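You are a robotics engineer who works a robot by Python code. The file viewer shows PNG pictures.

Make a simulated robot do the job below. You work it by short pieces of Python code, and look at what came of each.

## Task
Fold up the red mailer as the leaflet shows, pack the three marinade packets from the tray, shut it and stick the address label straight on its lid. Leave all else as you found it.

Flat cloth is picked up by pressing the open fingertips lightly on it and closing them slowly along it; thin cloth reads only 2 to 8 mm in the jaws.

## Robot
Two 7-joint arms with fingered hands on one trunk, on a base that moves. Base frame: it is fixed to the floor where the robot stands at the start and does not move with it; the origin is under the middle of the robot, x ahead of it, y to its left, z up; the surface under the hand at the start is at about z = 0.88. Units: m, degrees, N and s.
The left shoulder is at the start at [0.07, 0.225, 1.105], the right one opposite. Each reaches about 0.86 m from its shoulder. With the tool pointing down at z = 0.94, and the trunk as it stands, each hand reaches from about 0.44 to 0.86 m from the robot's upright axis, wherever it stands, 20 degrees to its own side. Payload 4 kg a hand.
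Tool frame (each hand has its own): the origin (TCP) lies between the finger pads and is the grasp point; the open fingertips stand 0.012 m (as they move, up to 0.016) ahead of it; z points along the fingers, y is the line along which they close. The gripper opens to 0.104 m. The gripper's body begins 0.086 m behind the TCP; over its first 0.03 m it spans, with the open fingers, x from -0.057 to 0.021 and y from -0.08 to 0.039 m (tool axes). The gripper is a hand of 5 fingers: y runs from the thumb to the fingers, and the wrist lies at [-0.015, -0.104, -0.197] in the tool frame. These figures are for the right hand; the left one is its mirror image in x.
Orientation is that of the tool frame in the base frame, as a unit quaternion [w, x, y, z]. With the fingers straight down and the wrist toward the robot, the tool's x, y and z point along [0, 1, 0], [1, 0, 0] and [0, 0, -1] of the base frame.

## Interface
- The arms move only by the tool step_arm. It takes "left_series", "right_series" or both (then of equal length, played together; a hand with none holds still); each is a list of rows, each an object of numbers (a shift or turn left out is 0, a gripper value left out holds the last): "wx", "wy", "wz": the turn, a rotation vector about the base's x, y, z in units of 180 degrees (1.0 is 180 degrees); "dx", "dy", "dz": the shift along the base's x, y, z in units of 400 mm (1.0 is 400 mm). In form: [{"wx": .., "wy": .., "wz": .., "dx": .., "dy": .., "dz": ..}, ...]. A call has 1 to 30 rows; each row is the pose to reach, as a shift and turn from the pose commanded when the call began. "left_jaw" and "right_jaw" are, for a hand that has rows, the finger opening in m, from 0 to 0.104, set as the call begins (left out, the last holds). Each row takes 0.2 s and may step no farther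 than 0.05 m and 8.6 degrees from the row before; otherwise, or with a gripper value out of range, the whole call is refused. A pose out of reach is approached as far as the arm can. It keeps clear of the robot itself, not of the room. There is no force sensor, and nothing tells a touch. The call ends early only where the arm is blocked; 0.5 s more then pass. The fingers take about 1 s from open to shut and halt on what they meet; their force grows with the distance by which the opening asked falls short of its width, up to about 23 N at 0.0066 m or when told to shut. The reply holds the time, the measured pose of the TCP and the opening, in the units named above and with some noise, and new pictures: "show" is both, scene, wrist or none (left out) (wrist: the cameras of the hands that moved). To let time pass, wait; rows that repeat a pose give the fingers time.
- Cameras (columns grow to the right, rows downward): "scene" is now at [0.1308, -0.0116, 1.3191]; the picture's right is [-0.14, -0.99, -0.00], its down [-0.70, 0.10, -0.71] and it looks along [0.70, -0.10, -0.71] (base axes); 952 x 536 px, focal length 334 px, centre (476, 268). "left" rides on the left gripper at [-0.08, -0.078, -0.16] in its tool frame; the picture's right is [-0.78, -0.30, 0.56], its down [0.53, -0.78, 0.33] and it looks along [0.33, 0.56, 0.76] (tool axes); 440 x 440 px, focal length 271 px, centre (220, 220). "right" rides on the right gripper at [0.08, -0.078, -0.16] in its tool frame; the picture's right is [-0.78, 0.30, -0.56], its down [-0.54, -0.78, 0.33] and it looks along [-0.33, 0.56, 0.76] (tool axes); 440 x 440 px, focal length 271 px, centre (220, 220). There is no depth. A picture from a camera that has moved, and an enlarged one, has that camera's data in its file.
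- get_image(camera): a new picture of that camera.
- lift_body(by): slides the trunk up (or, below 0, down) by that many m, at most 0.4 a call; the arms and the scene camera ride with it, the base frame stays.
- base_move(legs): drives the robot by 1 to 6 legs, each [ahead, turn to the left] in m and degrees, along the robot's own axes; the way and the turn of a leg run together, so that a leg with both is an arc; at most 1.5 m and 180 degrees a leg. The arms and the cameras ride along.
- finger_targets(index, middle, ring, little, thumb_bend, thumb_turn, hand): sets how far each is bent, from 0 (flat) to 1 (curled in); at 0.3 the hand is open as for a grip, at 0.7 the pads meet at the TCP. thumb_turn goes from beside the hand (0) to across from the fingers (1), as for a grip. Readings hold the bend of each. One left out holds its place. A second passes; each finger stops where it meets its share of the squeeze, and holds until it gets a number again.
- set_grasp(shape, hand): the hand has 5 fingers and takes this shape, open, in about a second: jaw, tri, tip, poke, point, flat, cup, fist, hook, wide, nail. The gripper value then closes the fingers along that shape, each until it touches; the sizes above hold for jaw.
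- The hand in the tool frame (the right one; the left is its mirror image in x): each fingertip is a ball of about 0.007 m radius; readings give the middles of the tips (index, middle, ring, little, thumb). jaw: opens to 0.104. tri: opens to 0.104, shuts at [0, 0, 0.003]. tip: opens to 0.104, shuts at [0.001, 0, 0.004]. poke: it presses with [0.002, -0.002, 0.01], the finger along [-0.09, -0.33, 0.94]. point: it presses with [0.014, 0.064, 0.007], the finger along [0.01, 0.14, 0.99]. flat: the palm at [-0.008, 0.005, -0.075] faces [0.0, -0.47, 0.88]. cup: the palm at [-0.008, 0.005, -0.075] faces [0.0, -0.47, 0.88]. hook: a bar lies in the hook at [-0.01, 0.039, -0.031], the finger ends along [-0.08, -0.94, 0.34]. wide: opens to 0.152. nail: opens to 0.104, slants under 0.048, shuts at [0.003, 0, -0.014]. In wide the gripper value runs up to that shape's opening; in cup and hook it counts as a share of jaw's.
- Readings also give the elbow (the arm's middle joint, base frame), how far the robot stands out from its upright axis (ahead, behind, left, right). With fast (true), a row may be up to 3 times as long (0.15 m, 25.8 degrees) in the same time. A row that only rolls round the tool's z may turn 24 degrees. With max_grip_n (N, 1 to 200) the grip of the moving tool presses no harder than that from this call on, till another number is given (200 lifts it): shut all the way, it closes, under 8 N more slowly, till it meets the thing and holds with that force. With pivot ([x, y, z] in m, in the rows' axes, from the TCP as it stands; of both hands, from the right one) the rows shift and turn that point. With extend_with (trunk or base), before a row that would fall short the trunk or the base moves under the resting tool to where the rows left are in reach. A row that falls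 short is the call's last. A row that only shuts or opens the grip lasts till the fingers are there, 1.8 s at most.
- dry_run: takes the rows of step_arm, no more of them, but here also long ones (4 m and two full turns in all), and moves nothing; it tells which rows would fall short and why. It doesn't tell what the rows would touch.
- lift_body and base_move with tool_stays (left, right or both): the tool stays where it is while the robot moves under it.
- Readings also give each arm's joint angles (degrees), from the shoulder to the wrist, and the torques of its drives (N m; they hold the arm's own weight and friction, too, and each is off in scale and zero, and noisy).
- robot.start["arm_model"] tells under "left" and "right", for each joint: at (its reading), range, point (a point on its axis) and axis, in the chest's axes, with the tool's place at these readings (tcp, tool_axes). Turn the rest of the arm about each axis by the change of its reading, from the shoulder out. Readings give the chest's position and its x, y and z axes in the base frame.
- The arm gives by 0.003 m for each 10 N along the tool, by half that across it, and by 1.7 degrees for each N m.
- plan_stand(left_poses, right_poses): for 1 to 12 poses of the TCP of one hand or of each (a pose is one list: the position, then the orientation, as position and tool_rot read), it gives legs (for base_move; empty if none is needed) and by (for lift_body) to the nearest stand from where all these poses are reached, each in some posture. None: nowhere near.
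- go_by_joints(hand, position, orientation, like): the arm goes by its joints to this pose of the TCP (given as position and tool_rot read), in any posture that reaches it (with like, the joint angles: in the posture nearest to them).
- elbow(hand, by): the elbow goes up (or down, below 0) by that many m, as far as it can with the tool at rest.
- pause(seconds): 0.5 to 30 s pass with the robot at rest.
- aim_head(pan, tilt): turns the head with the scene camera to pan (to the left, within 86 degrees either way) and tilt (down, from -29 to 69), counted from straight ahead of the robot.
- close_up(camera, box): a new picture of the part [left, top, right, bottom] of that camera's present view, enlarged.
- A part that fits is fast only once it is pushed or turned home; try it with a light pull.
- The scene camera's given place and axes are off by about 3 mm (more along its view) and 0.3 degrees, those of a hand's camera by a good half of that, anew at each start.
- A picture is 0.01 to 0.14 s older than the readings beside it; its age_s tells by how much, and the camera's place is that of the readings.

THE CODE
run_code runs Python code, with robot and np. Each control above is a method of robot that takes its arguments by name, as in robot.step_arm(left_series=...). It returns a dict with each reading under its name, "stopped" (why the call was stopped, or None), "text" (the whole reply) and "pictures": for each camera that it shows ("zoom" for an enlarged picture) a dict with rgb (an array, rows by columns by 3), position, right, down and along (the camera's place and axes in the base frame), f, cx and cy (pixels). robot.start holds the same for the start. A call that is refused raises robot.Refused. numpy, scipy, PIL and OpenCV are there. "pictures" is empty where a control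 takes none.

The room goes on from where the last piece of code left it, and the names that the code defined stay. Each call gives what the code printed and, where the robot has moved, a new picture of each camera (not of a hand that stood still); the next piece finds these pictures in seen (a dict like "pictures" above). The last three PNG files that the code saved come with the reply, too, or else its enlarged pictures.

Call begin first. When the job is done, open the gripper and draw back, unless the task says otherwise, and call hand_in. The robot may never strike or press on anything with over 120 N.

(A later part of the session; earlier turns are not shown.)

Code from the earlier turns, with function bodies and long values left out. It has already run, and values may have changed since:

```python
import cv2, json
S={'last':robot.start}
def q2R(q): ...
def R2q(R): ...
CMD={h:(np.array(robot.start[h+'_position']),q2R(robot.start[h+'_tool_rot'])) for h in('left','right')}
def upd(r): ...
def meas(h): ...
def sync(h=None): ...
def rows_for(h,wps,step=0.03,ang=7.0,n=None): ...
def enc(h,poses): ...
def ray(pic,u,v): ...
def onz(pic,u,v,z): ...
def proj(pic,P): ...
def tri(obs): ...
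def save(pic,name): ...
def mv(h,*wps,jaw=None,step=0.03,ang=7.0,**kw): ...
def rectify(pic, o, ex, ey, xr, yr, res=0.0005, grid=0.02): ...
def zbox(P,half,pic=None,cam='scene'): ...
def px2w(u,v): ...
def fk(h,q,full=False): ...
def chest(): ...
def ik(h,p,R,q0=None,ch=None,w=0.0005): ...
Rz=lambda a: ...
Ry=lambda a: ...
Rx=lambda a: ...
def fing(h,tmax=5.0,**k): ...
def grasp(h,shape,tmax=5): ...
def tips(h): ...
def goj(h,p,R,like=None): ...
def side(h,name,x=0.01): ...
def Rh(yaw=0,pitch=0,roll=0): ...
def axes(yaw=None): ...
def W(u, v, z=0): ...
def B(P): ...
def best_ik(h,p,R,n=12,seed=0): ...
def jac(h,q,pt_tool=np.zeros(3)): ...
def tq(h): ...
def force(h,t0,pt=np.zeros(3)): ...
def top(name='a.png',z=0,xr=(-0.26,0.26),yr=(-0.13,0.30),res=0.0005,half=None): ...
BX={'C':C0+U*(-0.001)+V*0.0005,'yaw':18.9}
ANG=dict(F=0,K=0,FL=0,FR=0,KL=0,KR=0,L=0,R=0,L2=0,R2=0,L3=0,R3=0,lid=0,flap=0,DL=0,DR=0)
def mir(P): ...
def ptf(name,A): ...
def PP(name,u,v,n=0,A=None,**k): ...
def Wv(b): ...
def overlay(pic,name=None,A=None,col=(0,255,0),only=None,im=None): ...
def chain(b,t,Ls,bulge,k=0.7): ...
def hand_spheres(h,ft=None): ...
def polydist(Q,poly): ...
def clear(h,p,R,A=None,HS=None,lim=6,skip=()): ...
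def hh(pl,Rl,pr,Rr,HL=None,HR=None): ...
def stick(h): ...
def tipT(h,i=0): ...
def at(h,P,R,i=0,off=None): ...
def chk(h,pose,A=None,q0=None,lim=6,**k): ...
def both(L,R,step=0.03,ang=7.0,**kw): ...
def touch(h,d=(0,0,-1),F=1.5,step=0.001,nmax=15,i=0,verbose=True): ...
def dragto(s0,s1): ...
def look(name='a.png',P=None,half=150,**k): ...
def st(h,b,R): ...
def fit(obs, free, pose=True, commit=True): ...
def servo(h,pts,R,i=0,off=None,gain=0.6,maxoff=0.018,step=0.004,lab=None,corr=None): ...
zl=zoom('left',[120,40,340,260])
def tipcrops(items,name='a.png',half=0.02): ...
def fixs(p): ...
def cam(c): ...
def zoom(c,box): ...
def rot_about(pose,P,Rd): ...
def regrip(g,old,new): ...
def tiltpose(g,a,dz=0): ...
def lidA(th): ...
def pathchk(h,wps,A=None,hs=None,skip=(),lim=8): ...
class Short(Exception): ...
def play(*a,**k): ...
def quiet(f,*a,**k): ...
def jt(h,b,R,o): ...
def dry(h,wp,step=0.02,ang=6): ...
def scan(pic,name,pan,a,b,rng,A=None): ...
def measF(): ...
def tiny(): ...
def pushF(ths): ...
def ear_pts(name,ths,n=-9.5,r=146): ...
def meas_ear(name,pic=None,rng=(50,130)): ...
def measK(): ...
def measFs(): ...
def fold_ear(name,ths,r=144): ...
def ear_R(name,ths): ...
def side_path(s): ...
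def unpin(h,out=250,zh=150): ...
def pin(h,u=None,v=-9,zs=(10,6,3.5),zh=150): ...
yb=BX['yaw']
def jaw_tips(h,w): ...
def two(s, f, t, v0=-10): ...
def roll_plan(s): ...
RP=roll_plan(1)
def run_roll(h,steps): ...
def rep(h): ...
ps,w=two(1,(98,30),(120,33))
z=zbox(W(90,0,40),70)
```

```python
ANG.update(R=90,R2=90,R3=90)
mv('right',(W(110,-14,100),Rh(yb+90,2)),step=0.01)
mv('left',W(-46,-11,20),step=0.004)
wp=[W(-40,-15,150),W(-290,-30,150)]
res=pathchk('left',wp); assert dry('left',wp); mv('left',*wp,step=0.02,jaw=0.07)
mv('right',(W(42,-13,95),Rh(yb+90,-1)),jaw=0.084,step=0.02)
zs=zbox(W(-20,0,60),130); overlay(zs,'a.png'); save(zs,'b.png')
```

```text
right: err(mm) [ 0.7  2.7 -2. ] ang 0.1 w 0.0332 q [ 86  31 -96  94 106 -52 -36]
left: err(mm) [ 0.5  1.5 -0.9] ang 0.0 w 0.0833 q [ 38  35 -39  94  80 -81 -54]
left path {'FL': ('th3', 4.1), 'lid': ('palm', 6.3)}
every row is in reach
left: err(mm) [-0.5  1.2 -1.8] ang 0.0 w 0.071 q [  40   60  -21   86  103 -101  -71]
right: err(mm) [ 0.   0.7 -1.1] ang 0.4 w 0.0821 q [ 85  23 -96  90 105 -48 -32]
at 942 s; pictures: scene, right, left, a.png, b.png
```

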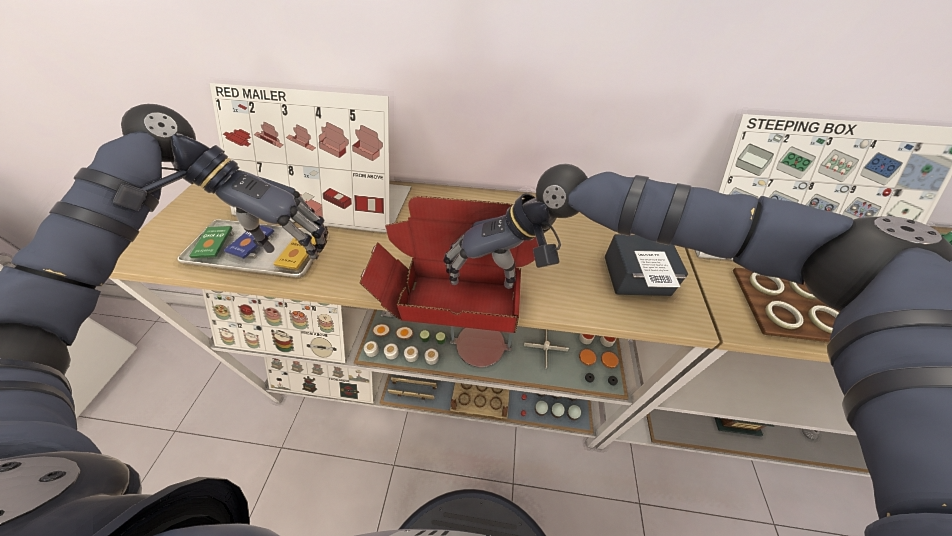

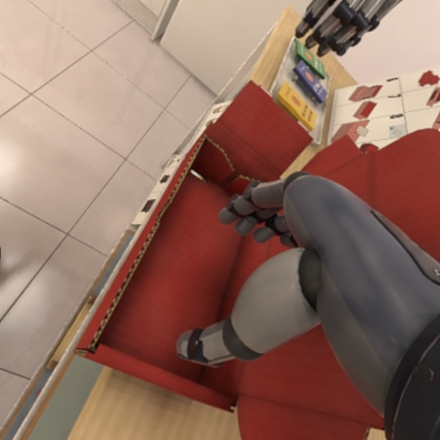

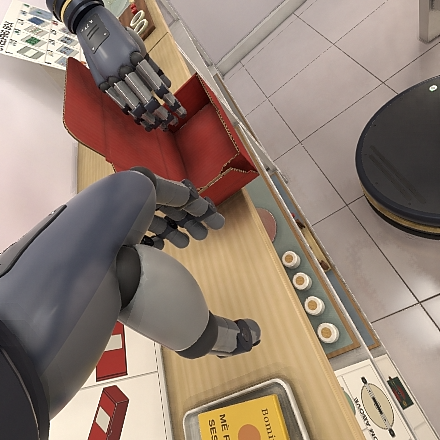

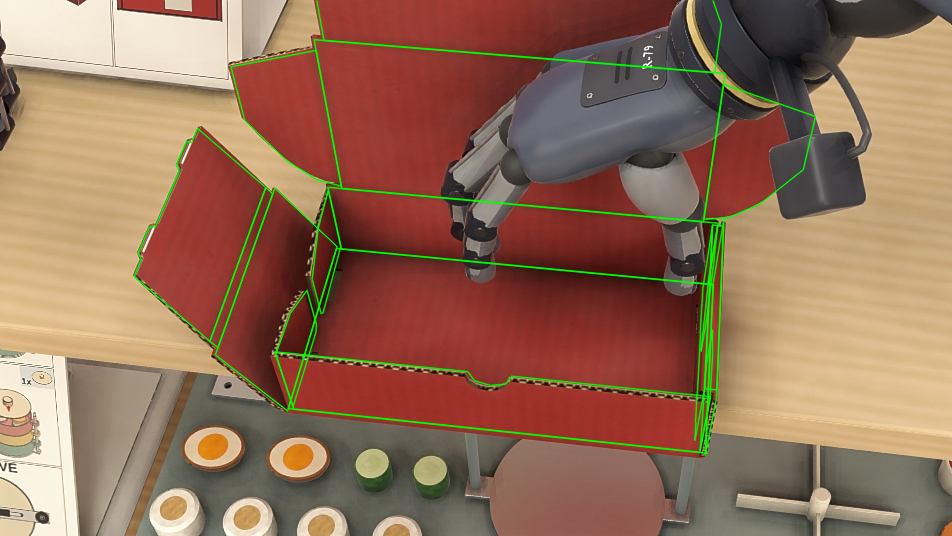

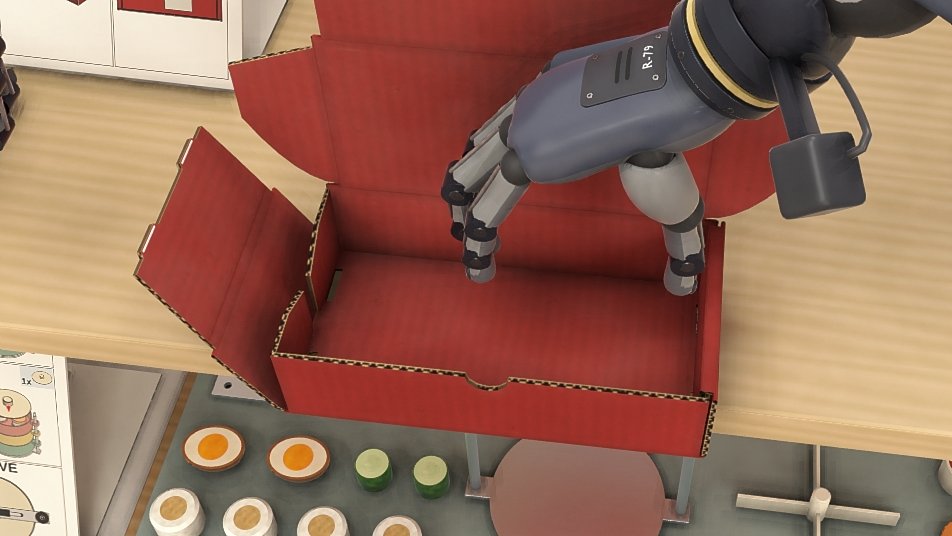

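```python
mv('right',W(40,-10,18),step=0.012); t0=tq('right')
for z in (12,8,4.5,2): quiet(mv,'right',W(40,-10,z),step=0.002)
print(force('right',t0))
RP=roll_plan(-1); A,ps,w,f=RP[0]; Uu,Vv=axes()
pre=(ps[0]-Uu*0.022,ps[1])
wp=[(pre[0]-Uu*0.02+[0,0,0.03],pre[1]),pre]
res=pathchk('left',wp); assert dry('left',wp+[r[1] for r in RP]) and res.get('tray',(0,99))[1]>10 and res.get('leaf',(0,99))[1]>10
mv('left',*wp,step=0.015); print(S['last']['left_elbow'])
run_roll('left',RP[:6])
z=zbox(W(-70,0,60),100); overlay(z,'a.png'); save(zoom('right',[120,20,340,240]),'b.png')
```

```text
right: err(mm) [-0.3  0.2 -1.5] ang 0.4 w 0.0821 q [ 77  21 -98  84 102 -43 -38]
[-1.8673 -2.3328 17.0242]
left path {}
every row is in reach
left: err(mm) [-0.6  1.2 -0.6] ang 0.3 w 0.071 q [ 30  47 -15  67 115 -96 -89]
[0.1667, 0.4482, 1.0575]
{'L': 58, 'L2': 0, 'L3': 0} want [174.  80.] mid [-176.5   81.1] idx [-175.4   80.4] th [-250.2   38.9] w 0.071 lag [-1.8  0.8  0.6]
{'L': 75, 'L2': 6, 'L3': 5} want [140.  98.] mid [-141.8   98.4] idx [-140.6   97.5] th [-215.4   56.1] w 0.071 lag [-0.8  1.2  0.2]
{'L': 90, 'L2': 14, 'L3': 12} want [103. 101.] mid [-105.1  100.9] idx [-105.8   99.5] th [-178.8   58.6] w 0.069 lag [-1.5  0.2 -0.3]
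{'L': 90, 'L2': 35, 'L3': 15} want [85. 94.] mid [-85.5  94.4] idx [-85.5  94.6] th [-161.9   54.8] w 0.0714 lag [-1.8 -1.2 -0.7]
{'L': 90, 'L2': 55, 'L3': 18} want [72. 81.] mid [-74.7  83.3] idx [-72.9  83.4] th [-139.1   51.9] w 0.0581 lag [-1.5  0.   2.2]
{'L': 90, 'L2': 72, 'L3': 20} want [66. 66.] mid [-69.5  67.4] idx [-66.9  67.6] th [-128.6   45. ] w 0.049 lag [-1.6  0.3  1.3]
at 961 s; pictures: scene, right, left, a.png, b.png
```

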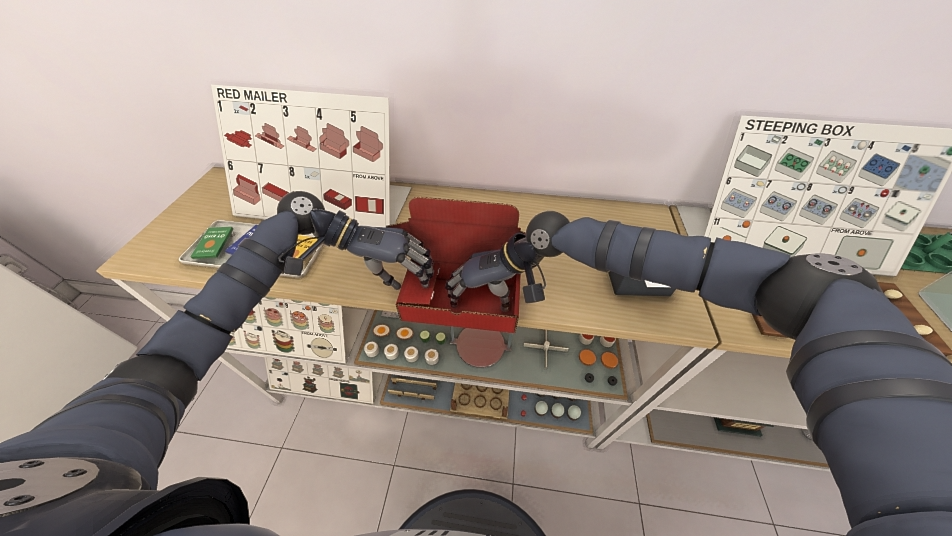

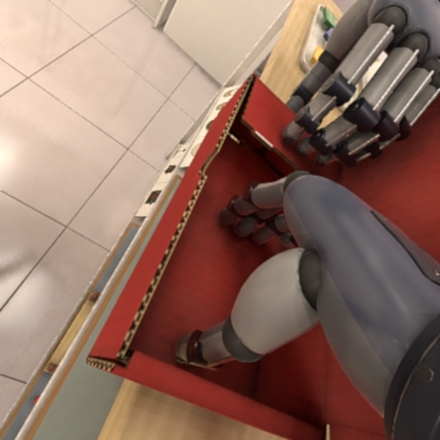

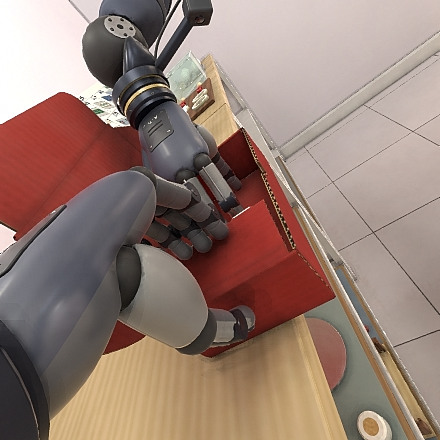

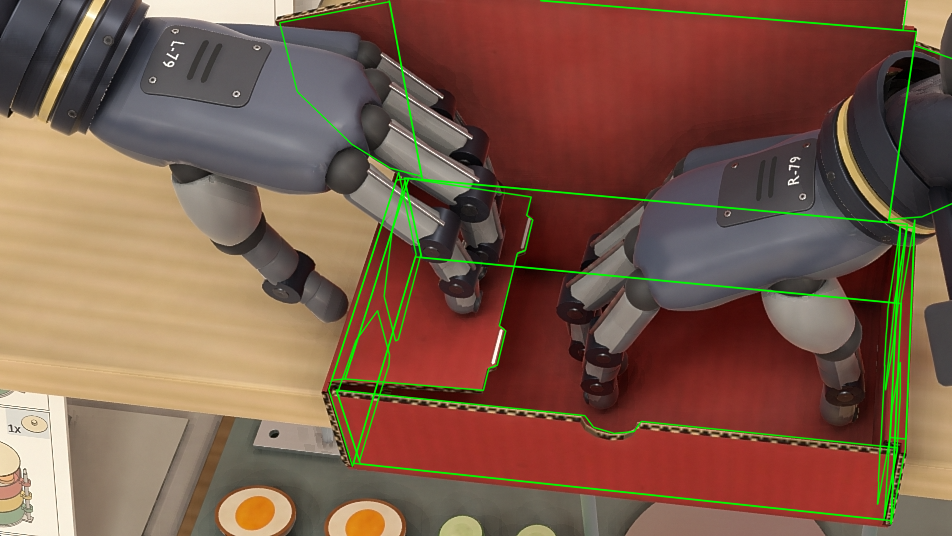

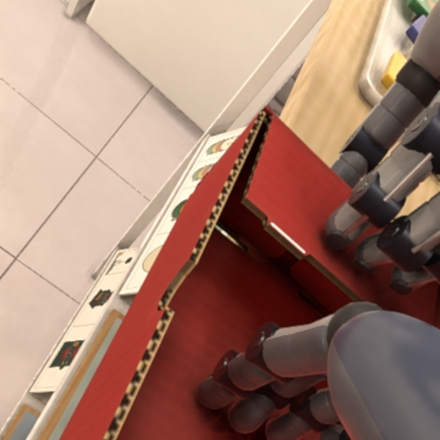

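```python
run_roll('left',RP[6:11])
ps,w=two(-1,(92,31),(122,35.5)); quiet(mv,'left',ps,jaw=0.0,step=0.002,ang=1.5); rep('left')
ps,w=two(-1,(96,33.5),(122,34)); quiet(mv,'left',ps,jaw=0.0,step=0.002,ang=1.5); rep('left')
r=upd(robot.pause(seconds=1)); rep('left')
ANG.update(L=90,L2=90,L3=90)
z=zbox(W(-80,0,40),70); save(z,'a.png'); save(zoom('right',[190,80,330,220]),'b.png')
```

```text
{'L': 90, 'L2': 85, 'L3': 22} want [65. 54.] mid [-66.7  54.7] idx [-67.7  54.9] th [-125.2   43.4] w 0.0448 lag [-1.6  0.2  0.5]
{'L': 90, 'L2': 90, 'L3': 32} want [68. 43.] mid [-67.4  43.4] idx [-68.3  42.9] th [-123.1   42.5] w 0.0408 lag [-0.6 -0.1  0. ]
{'L': 90, 'L2': 90, 'L3': 47} want [73. 34.] mid [-74.   34.7] idx [-76.9  35.4] th [-120.4   41. ] w 0.0315 lag [-1.5 -0.8  0.5]
{'L': 90, 'L2': 90, 'L3': 62} want [81. 28.] mid [-84.8  31.7] idx [-85.1  32. ] th [-120.6   40.4] w 0.0251 lag [-1.9  0.3  2.3]
{'L': 90, 'L2': 90, 'L3': 75} want [89. 26.] mid [-88.1  28.4] idx [-89.7  28.6] th [-119.1   36.5] w 0.0216 lag [-0.3 -0.6  1.4]
mid [-91.5  30.1] idx [-91.8  31. ] th [-120.    35.6] w 0.0185 lag [-1.5  1.2 -0.8]
mid [-101.2   34.3] idx [-101.5   33.8] th [-119.2   36.6] w 0.014 lag [-4.   1.4 -0.8]
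mid [-99.8  33.1] idx [-100.5   34.5] th [-119.6   36. ] w 0.011 lag [-2.7  1.6 -0.3]
at 971 s; pictures: scene, left, a.png, b.png
```

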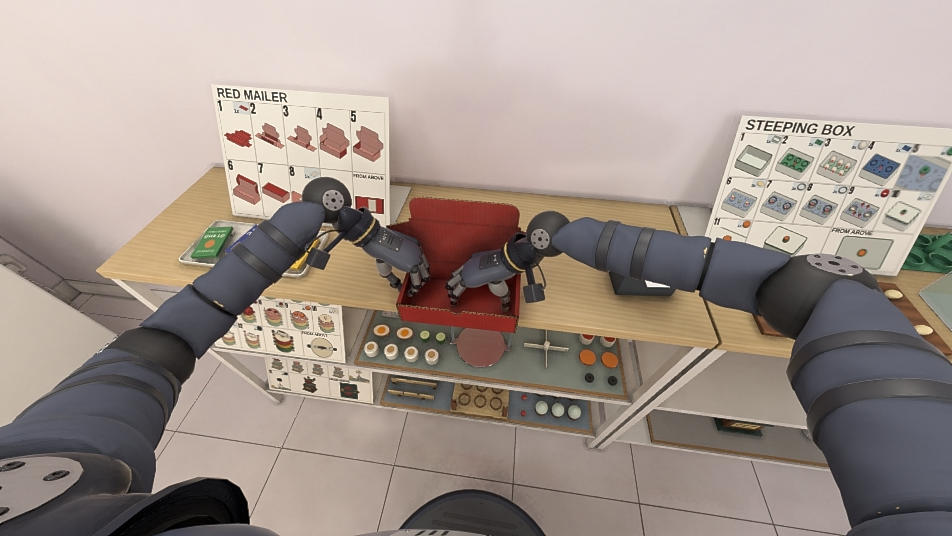

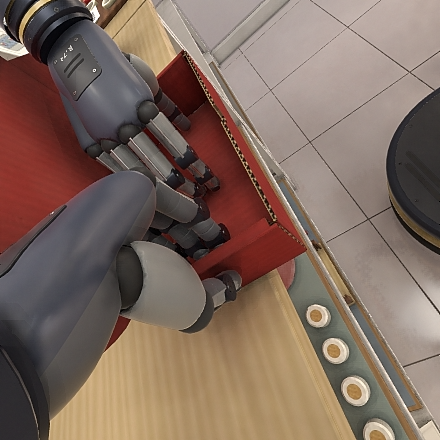

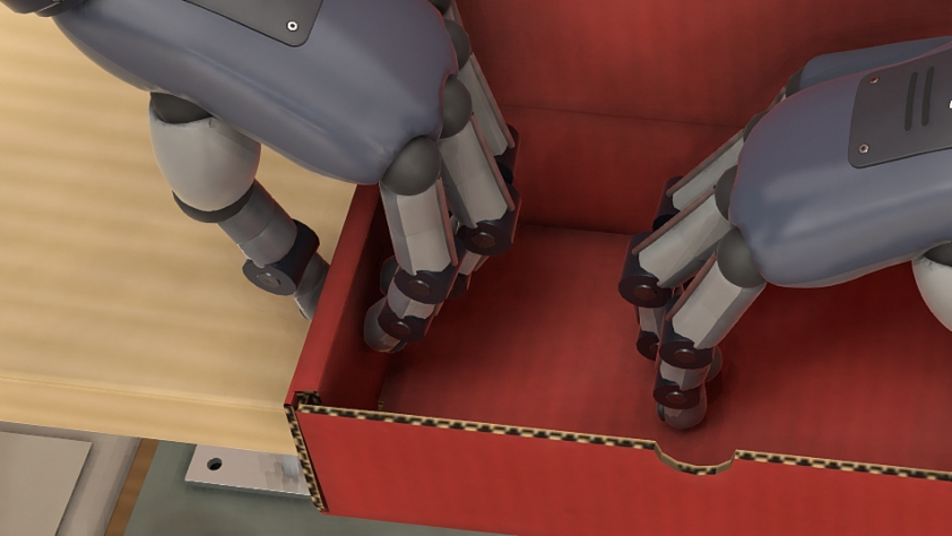

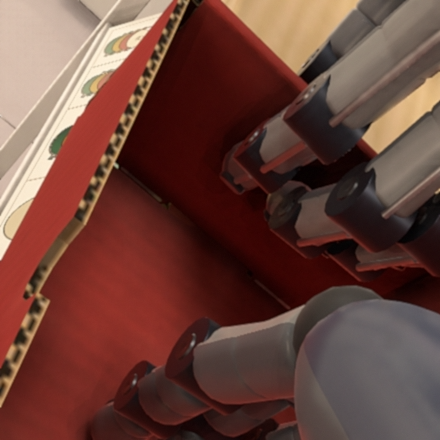

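```python
ps,w=two(-1,(98,28),(120,31)); quiet(mv,'left',ps,jaw=0.0,step=0.002,ang=1.5); rep('left')
ps,w=two(-1,(99,32.5),(121,35)); quiet(mv,'left',ps,jaw=0.0,step=0.002,ang=1.5); rep('left')
unpin('right',out=270,zh=120)
old=(BX['C'].copy(),BX['yaw']); new=(np.array([0.522,0.070,0.882]),0.0)
mv('left',regrip(CMD['left'],old,new),step=0.004,ang=0.7)
BX['C'],BX['yaw']=new[0].copy(),new[1]
quiet(mv,'left',CMD['left'][0],jaw=0.035); r=upd(robot.pause(seconds=0.5))
mv('left',CMD['left'][0]+[-0.004,0,0.07],step=0.01)
zs=zbox(W(0,0,60),130); overlay(zs,'a.png'); save(zs,'b.png')
```

```text
mid [-99.   32.3] idx [-99.   32.3] th [-117.9   35.8] w 0.0104 lag [-1.4  2.6  2.9]
mid [-99.4  33.7] idx [-100.5   33.3] th [-119.5   37.6] w 0.0072 lag [-1.1 -0.8  0.8]
right: err(mm) [ 0.7  0.6 -0.8] ang 0.1 w 0.0834 q [ 77  21 -99  84 102 -43 -38]
right path {'R3': ('th3', 6.5), 'lid': ('palm', 6.3), 'R2': ('th3', 6.6)}
every row is in reach
right: err(mm) [-1.6  2.6 -0.8] ang 0.2 w 0.0834 q [ 84  56 -91 100 117 -61 -56]
left: err(mm) [0.1 0.4 1.1] ang 0.3 w 0.0071 q [ 48  35 -41  82  80 -88 -60]
left: err(mm) [-0.7  0.5  1.3] ang 0.1 w 0.0338 q [ 53  36 -39  87  83 -95 -53]
at 987 s; pictures: scene, right, left, a.png, b.png
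```

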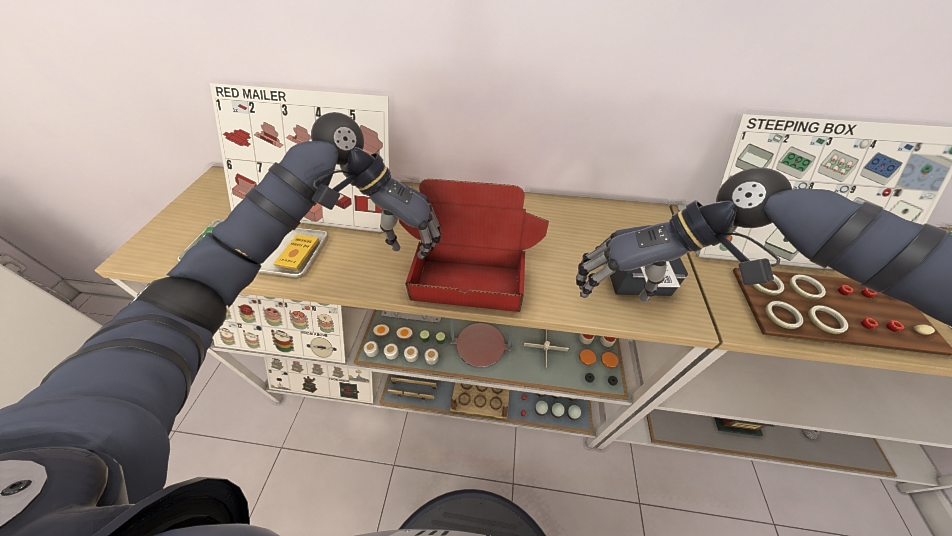

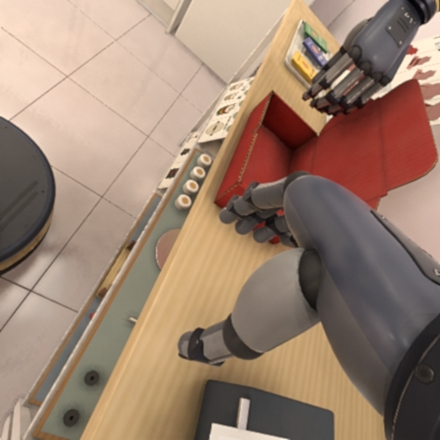

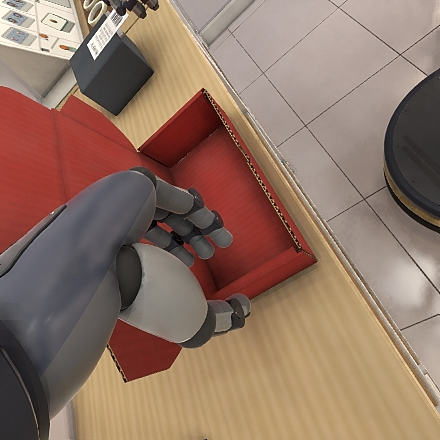

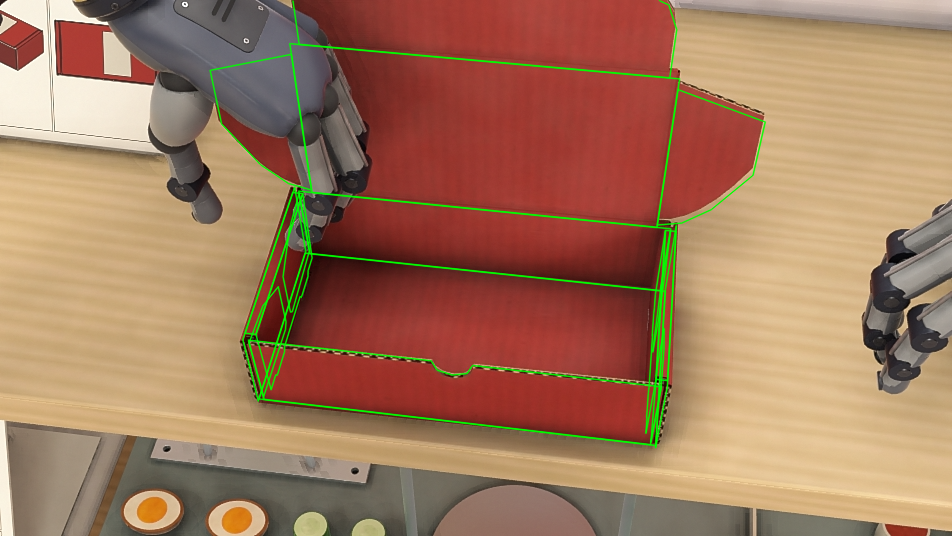

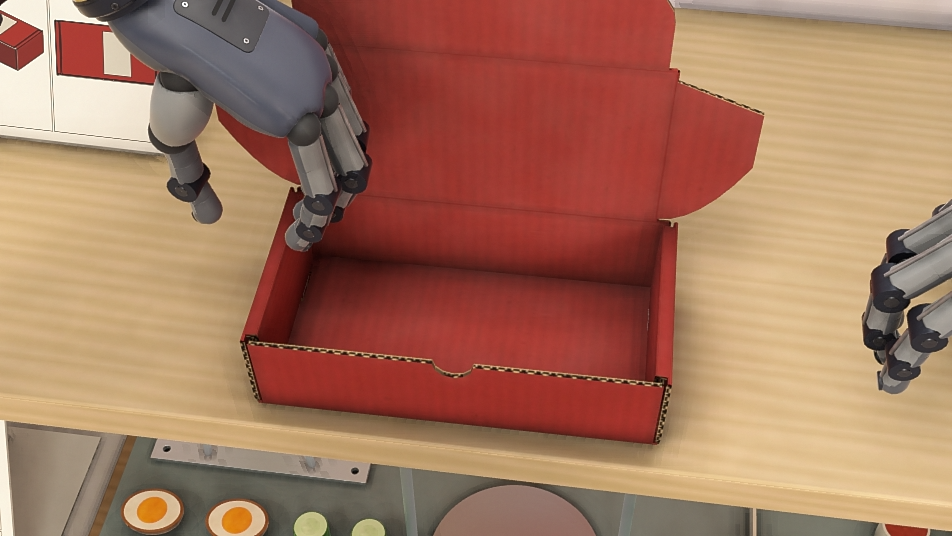

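```python
fit([(zs,'F',-110.7,-113,248,343),(zs,'F',110.7,-113,663,384),(zs,'DR',148.5,198,764,114),(zs,'lid',101.5,221,679,70),(zs,'R',112.5,-57.5,659,443,-1.5),(zs,'L',-112.5,-57.5,259,402,-1.5),(zs,'R',169.5,57.5,677,223,-2),(zs,'L',-169.5,57.5,291,187,-2)],['F','lid'])
mv('left',(W(-200,-40,130),Rh(-80,0)),(np.array([0.43,0.68,1.03]),Rh(-50,0)),step=0.025)
r=upd(robot.aim_head(pan=30,tilt=42))
zt=zbox([0.56,0.56,0.89],85); save(zt,'a.png'); zl=cam('left'); save(zl,'b.png')
save(rectify(zt,[0,0,0.90],[0,-1,0],[1,0,0],(-0.76,-0.36),(0.45,0.67),res=0.0004),'c.png')
```

```text
C [0.5234 0.07   0.882 ] yaw 0.78 {'F': 88.4, 'lid': -3.6} res 2.4
STOPPED/SHORT ['left hand out of reach, approached as far as the arm can: row 21 (row 21: the arm is stretched; short by 0.018 m and 1.0 degrees)']
left: err(mm) [  1.2 -18.2  -0.7] ang 1.3 w 0.0338 q [  80   59  -25    7   69 -101 -103]
Traceback (most recent call last):
  File "code101", line 3, in <module>
    mv('left',(W(-200,-40,130),Rh(-80,0)),(np.array([0.43,0.68,1.03]),Rh(-50,0)),step=0.025)
    ~~^^^^^^^^^^^^^^^^^^^^^^^^^^^^^^^^^^^^^^^^^^^^^^^^^^^^^^^^^^^^^^^^^^^^^^^^^^^^^^^^^^^^^^
  File "code3", line 31, in mv
    return play(L=P,lj=jaw,**kw) if h=='left' else play(R=P,rj=jaw,**kw)
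           ~~~~^^^^^^^^^^^^^^^^^
  File "code63", line 6, in play
    if r['stopped']: raise Short(r['stopped'])
                     ^^^^^^^^^^^^^^^^^^^^^^^^^
Short: short
at 991 s; pictures: scene, left
```

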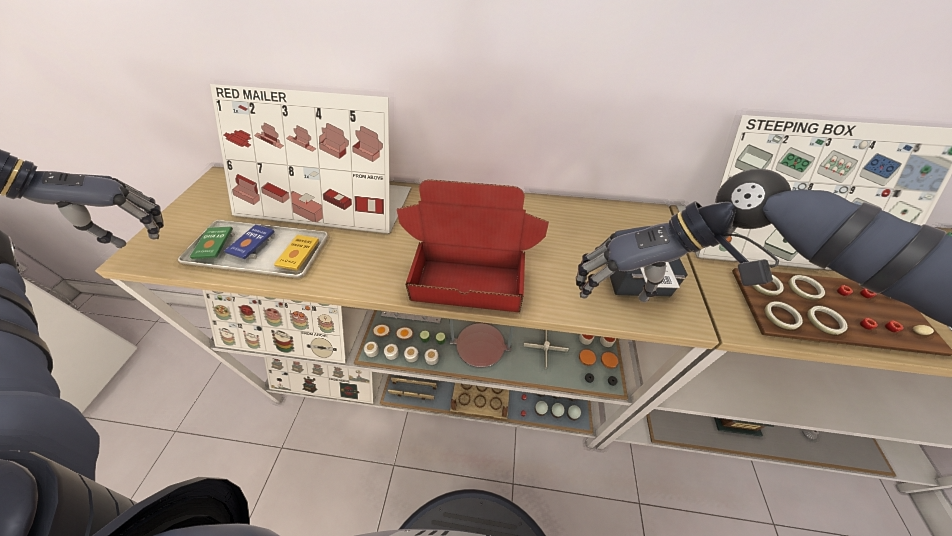

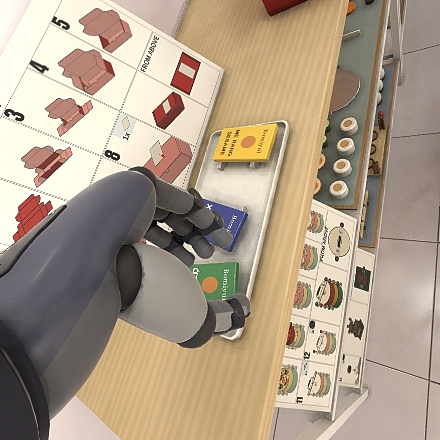

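```python
r=upd(robot.aim_head(pan=35,tilt=38))
zt=zbox([0.56,0.56,0.89],75); save(zt,'a.png'); zl=zoom('left',[170,100,330,260]); save(zl,'b.png')
save(rectify(zt,[0,0,0.90],[0,-1,0],[1,0,0],(-0.76,-0.36),(0.45,0.67),res=0.0004),'c.png')
```

```text
at 993 s; pictures: scene, a.png, b.png, c.png
```

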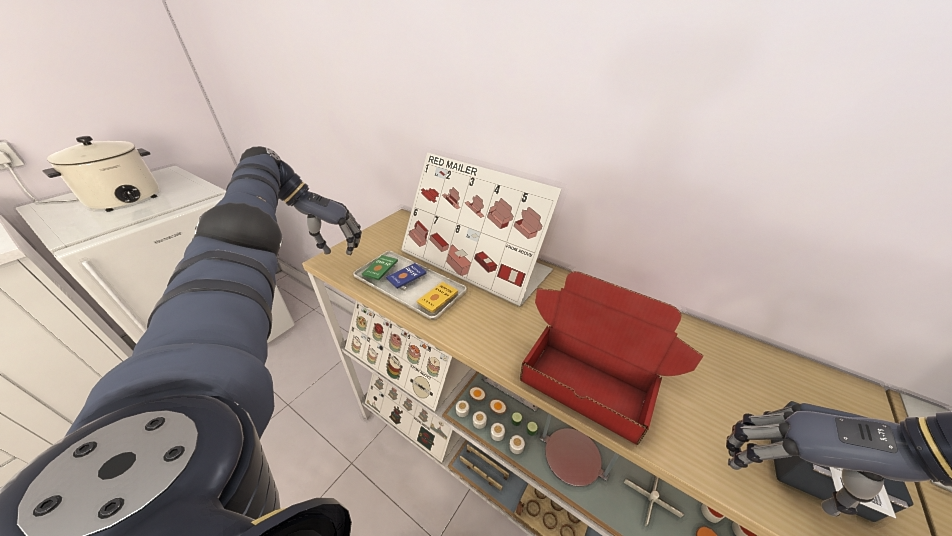

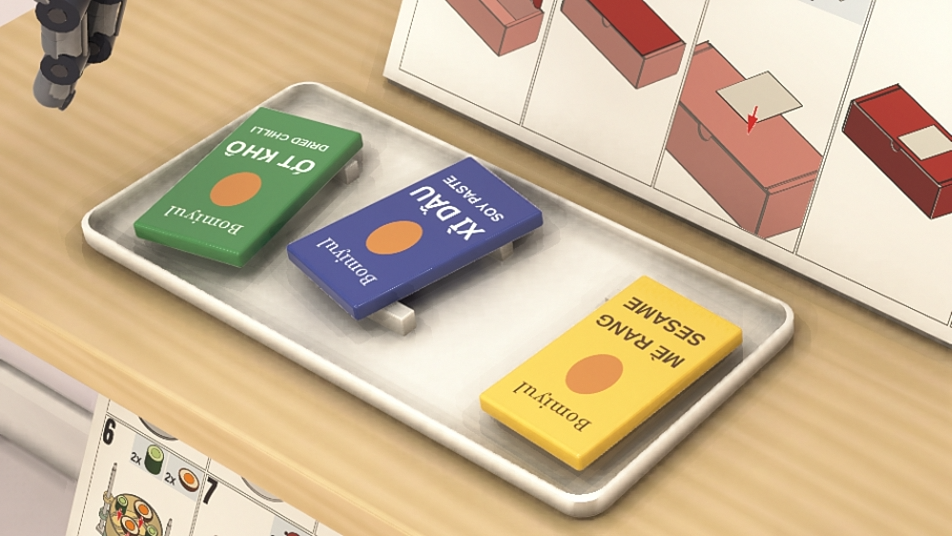

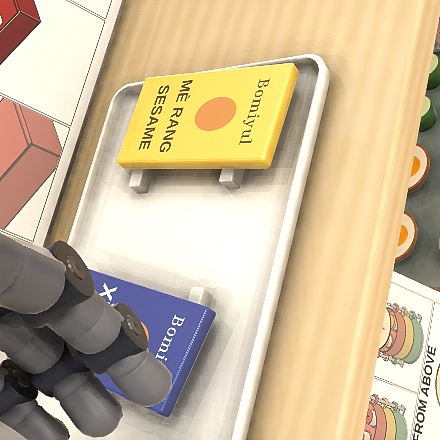

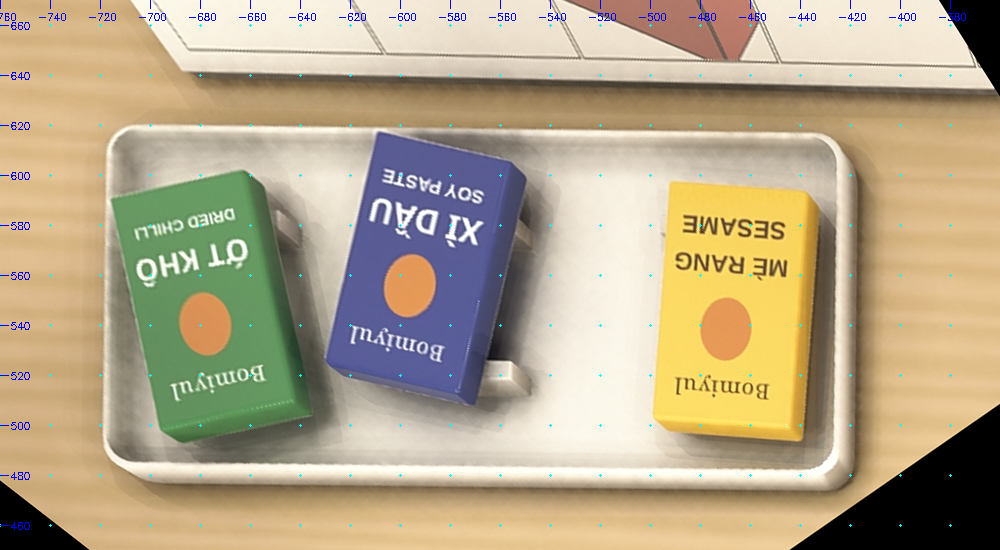

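```python
for a,b in [((644,275),(117,163)),((742,327),(145,76)),((579,455),(292,63)),((481,396),(265,159)),((594,374),(214,114)),((354,306),(211,308))]:
    P,e=tri([(zt,*a),(zl,*b)]); print(P,np.round(np.array(e)*1000,1))
for zz in (0.902,):
  for nm,pts in dict(yellow=[(644,275),(742,327),(579,455),(481,396)],blue=[(469,157),(542,209),(354,306),(288,245)],green=[(262,107),(361,133),(243,255),(134,221)]).items():
    P=np.array([onz(zt,*p,zz) for p in pts]); L=(P[0]+P[1]-P[2]-P[3])/2; Wd=(P[0]+P[3]-P[1]-P[2])/2
    print(nm,P.mean(0),np.linalg.norm(L).round(4),np.linalg.norm(Wd).round(4),np.degrees(np.arctan2(L[1],L[0])).round(1))
```

```text
[0.5958 0.49   0.9033] [0.9 0.9]
[0.591  0.4349 0.906 ] [1.3 1.3]
[0.497  0.4418 0.9053] [0.4 0.4]
[0.5005 0.4952 0.9038] [0. 0.]
[0.5358 0.4665 0.9051] [1.1 1.1]
[0.5103 0.5744 0.9039] [0.4 0.4]
yellow [0.5473 0.467  0.902 ] 0.0942 0.0532 -4.0
blue [0.5643 0.5918 0.902 ] 0.0942 0.0531 -12.8
green [0.5492 0.6768 0.902 ] 0.0935 0.0555 12.2
at 993 s; pictures: none, as the robot has not moved
```

```python
PK={}
for nm,pts in dict(yellow=[(644,275),(742,327),(579,455),(481,396)],blue=[(469,157),(542,209),(354,306),(288,245)],green=[(262,107),(361,133),(243,255),(134,221)]).items():
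    P=np.array([onz(zt,*p,0.9045) for p in pts]); L=(P[0]+P[1]-P[2]-P[3])/2; PK[nm]=(P.mean(0),np.degrees(np.arctan2(L[1],L[0])))
print(PK)
wl=[(np.array([0.38,0.45,1.10]),Rh(-50,0)),(np.array([0.37,0.14,1.12]),Rh(-55,0))]; wr=[(np.array([0.42,-0.20,1.10]),Rh(70,0)),(np.array([0.37,-0.16,1.12]),Rh(55,0))]
assert dry('left',wl) and dry('right',wr)
both(wl,wr,step=0.03)
print(S['last']['stands out'],S['last']['left_elbow'],S['last']['right_elbow'],tips('left').round(3),tips('right').round(3))
r=upd(robot.aim_head(pan=80,tilt=45))
```

```text
{'yellow': (array([0.5453, 0.4651, 0.9045]), np.float64(-3.957551996870525)), 'blue': (array([0.5622, 0.5893, 0.9045]), np.float64(-12.770648552403202)), 'green': (array([0.5472, 0.674 , 0.9045]), np.float64(12.239970077555824))}
every row is in reach
every row is in reach
left: err(mm) [-0.5  2.  -0.5] ang 0.4 w 0.0338 q [-25 130  29 132 117 -28   0]
right: err(mm) [-0.3  1.4 -1.2] ang 0.2 w 0.0834 q [104  65 -90 132  94 -59  14]
[0.479, 0.27, 0.549, 0.579] [0.1433, 0.4544, 1.4414] [0.184, -0.53, 1.2821] [[0.38  0.118 1.115]
 [0.393 0.128 1.115]
 [0.406 0.138 1.119]
 [0.421 0.144 1.132]
 [0.355 0.163 1.117]] [[ 0.392 -0.115  1.114]
 [ 0.407 -0.125  1.114]
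 [ 0.42  -0.134  1.119]
 [ 0.434 -0.142  1.134]
 [ 0.341 -0.2    1.116]]
at 999 s; pictures: scene, right, left
```

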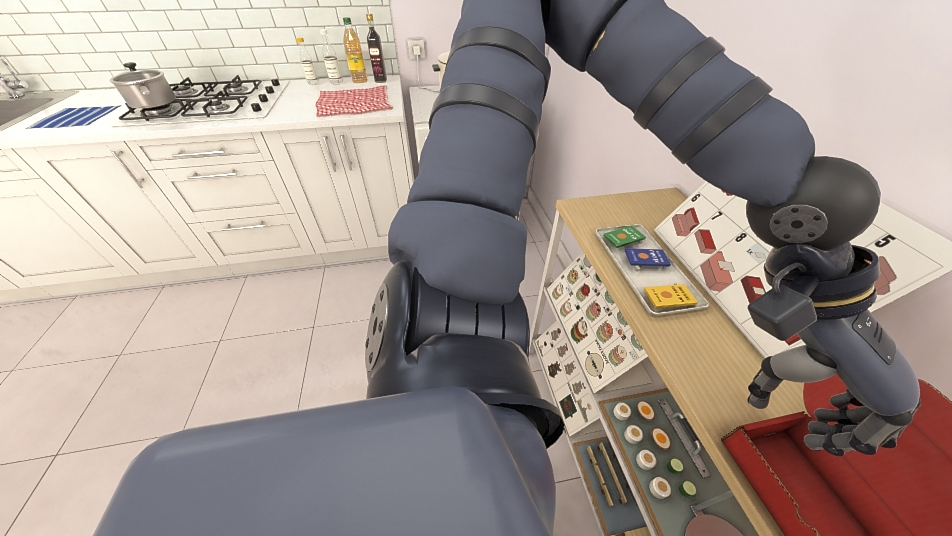

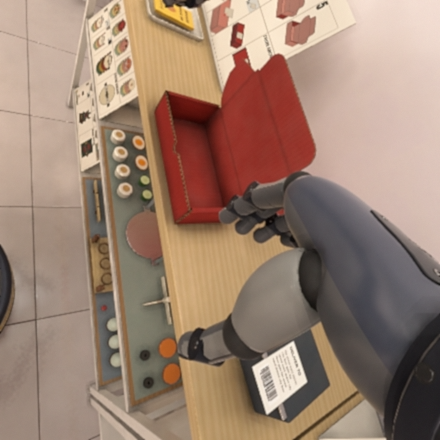

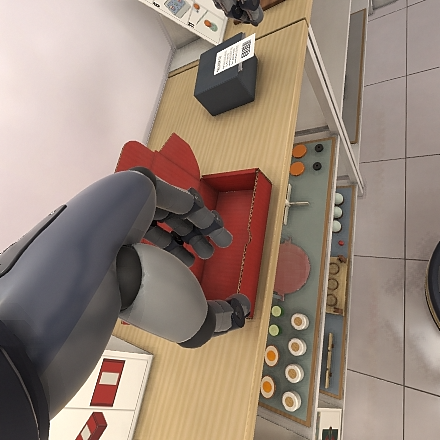

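```python
r=upd(robot.base_move(legs=[[0,50]])); r=upd(robot.pause(seconds=0.5)); sync(); print(r['robot x, y, heading'])
r=upd(robot.aim_head(pan=86,tilt=25))
save(cam('scene'),'a.png')
```

```text
[-0.0362, -0.0155, 49.4]
at 1003 s; pictures: scene, right, left, a.png
```

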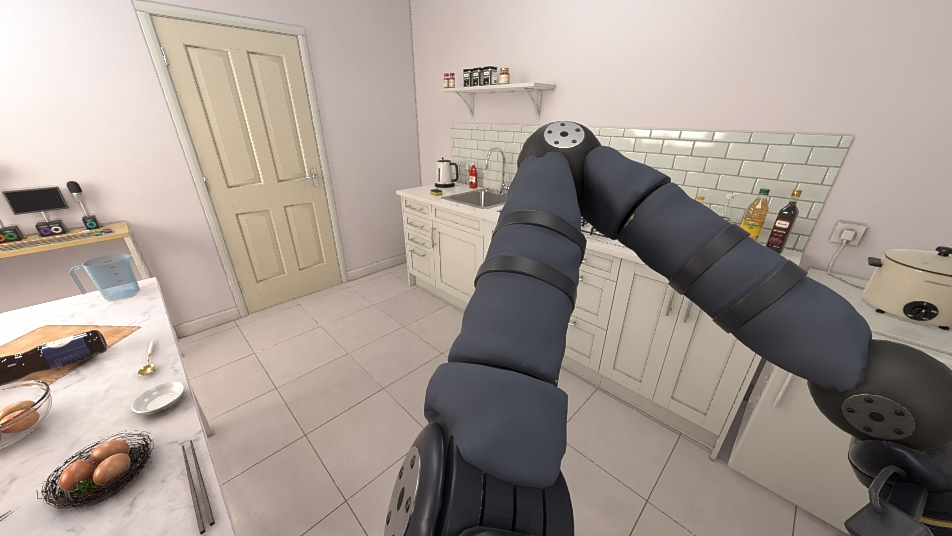

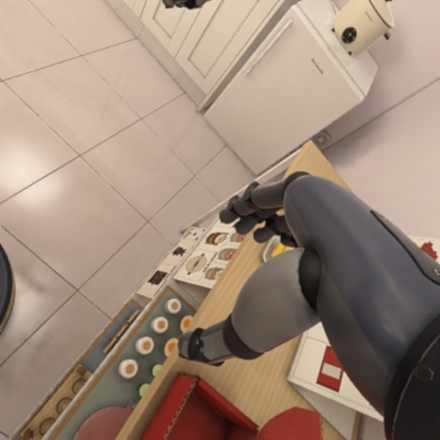

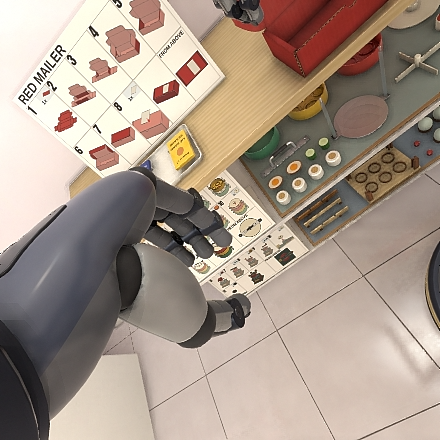

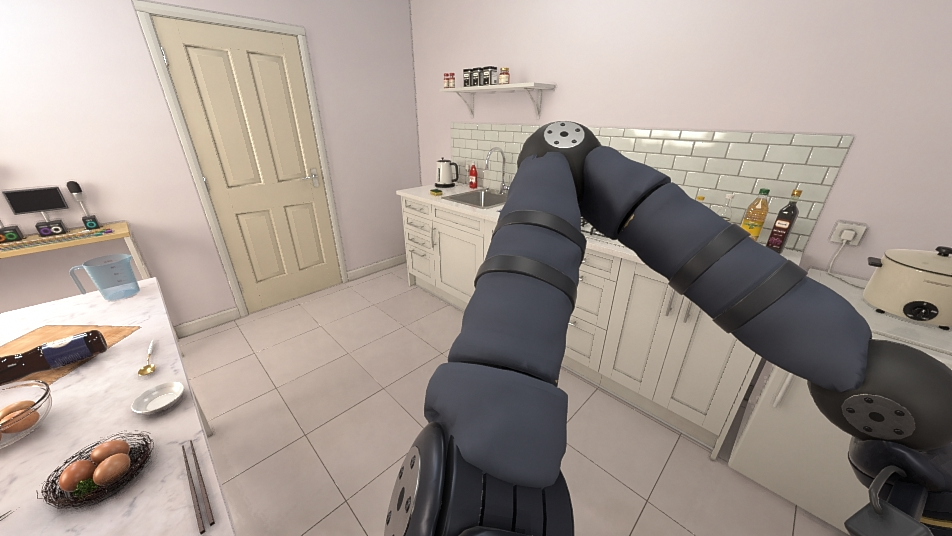

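```python
r=upd(robot.base_move(legs=[[0,24],[0.295,0],[0,-73.5]])); r=upd(robot.pause(seconds=1)); sync(); print(r['robot x, y, heading'])
r=upd(robot.aim_head(pan=8,tilt=52))
pl,Rl=np.array([0.42,0.45,1.08]),Rh(-70,0)
q,e1,e2=ik('left',pl,Rl,[55,60,-55,100,90,-70,-30]); print(q,e1,e2)
mv('left',np.array([0.42,0.45,1.12]))
goj('left',pl,Rl,q)
mv('right',(np.array([0.40,-0.10,1.06]),Rh(55,0)))
r=grasp('left','tri'); r=mv('left',CMD['left'][0],jaw=0.07); r=upd(robot.pause(seconds=0.5)); print(r['left_fingertips'])
```

```text
[0.0471, 0.269, -0.2]
[ 58.5513  71.2511 -48.4687 133.7008  97.8605 -68.5864 -11.3101] 2.579022481563227e-07 0.0003326596763709811
left: err(mm) [ 0.8 -0.8 -2. ] ang 0.0 w 0.0338 q [-16 121  22 137 115 -34  -2]
left [0.4181 0.4513 1.0811] [56.9, 71.1, -46.6, 133.9, 97.6, -69.1, -11.1] [0.2251, 0.7982, 1.191]
right: err(mm) [-2.1 -2.6 -0.7] ang 0.3 w 0.0834 q [ 94 104 -91 124 114 -63 -40]
left: err(mm) [ 0.4 -0.2  0. ] ang 0.0 w 0.0705 q [ 57  71 -46 134  98 -70 -11]
[[-0.0077, 0.0418, 0.0031], [0.0089, 0.0417, 0.0044], [0.0257, -0.007, -0.0551], [0.0372, -0.0078, -0.0623], [0.0002, -0.0426, 0.0028]]
at 1023 s; pictures: scene, right, left
```

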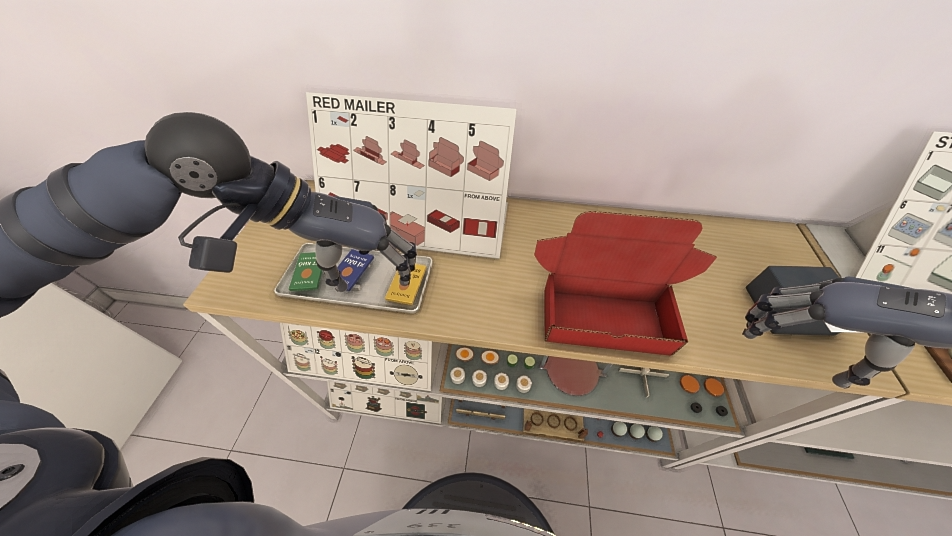

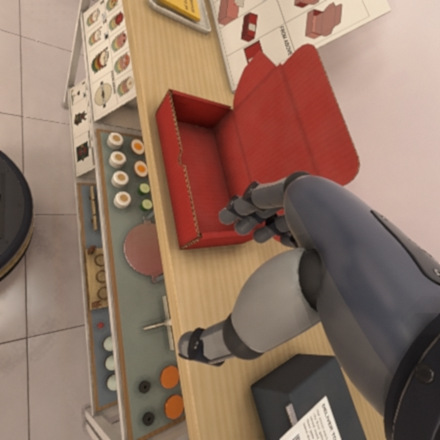

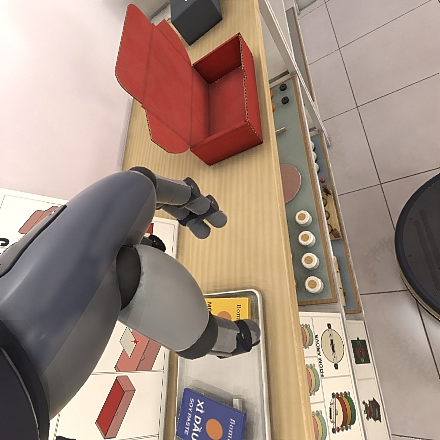

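```python
sc=cam('scene')
print('leaflet top',tri([(sc,516,109),(fixs(robot.start['pictures']['scene']),247,83)]),'bottom',onz(sc,500,259,0.88))
def pkcorners(c,yaw,dz=0):
    a=np.radians(yaw); l=np.array([np.cos(a),np.sin(a),0]); w=np.array([-np.sin(a),np.cos(a),0])
    return np.array([c+l*0.047*i+w*0.027*j+[0,0,dz] for i,j in[(1,1),(1,-1),(-1,-1),(-1,1)]])
def pkdraw(pic,name,im=None):
    im=np.ascontiguousarray(pic['rgb']).copy() if im is None else im
    for c,yw in PK.values():
        pts=np.array([proj(pic,P) for P in pkcorners(c,yw)])-0.5
        if np.abs(pts).max()<2e4: cv2.polylines(im,[(pts*16).astype(np.int32)],True,(255,0,255),1,cv2.LINE_AA,4)
    save(im,name)
def gpose(nm,dz=0):
    c,yw=PK[nm]; return (np.array([c[0],c[1],0.9012+0.0035+dz]),Rh(yw-90,0))
pkdraw(zbox([0.55,0.56,0.9],110),'a.png')
mv('left',gpose('yellow',0.07),gpose('yellow',0.025),step=0.02)
pkdraw(zoom('left',[130,150,400,420]),'b.png'); pkdraw(zbox([0.55,0.5,0.9],70),'c.png')
print(tips('left')[[0,1,4]])
```

```text
leaflet top (array([0.8053, 0.2831, 1.1404]), [0.002063400541146439, 0.002063400541146314]) bottom [0.6499 0.2844 0.88  ]
left: err(mm) [ 1.8 -2.6 -2.7] ang 0.2 w 0.0706 q [ 52  49 -56  92  98 -75 -62]
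[[0.5365 0.4213 0.9241]
 [0.5531 0.4203 0.9228]
 [0.5503 0.505  0.924 ]]
at 1026 s; pictures: scene, left, a.png, b.png, c.png
```

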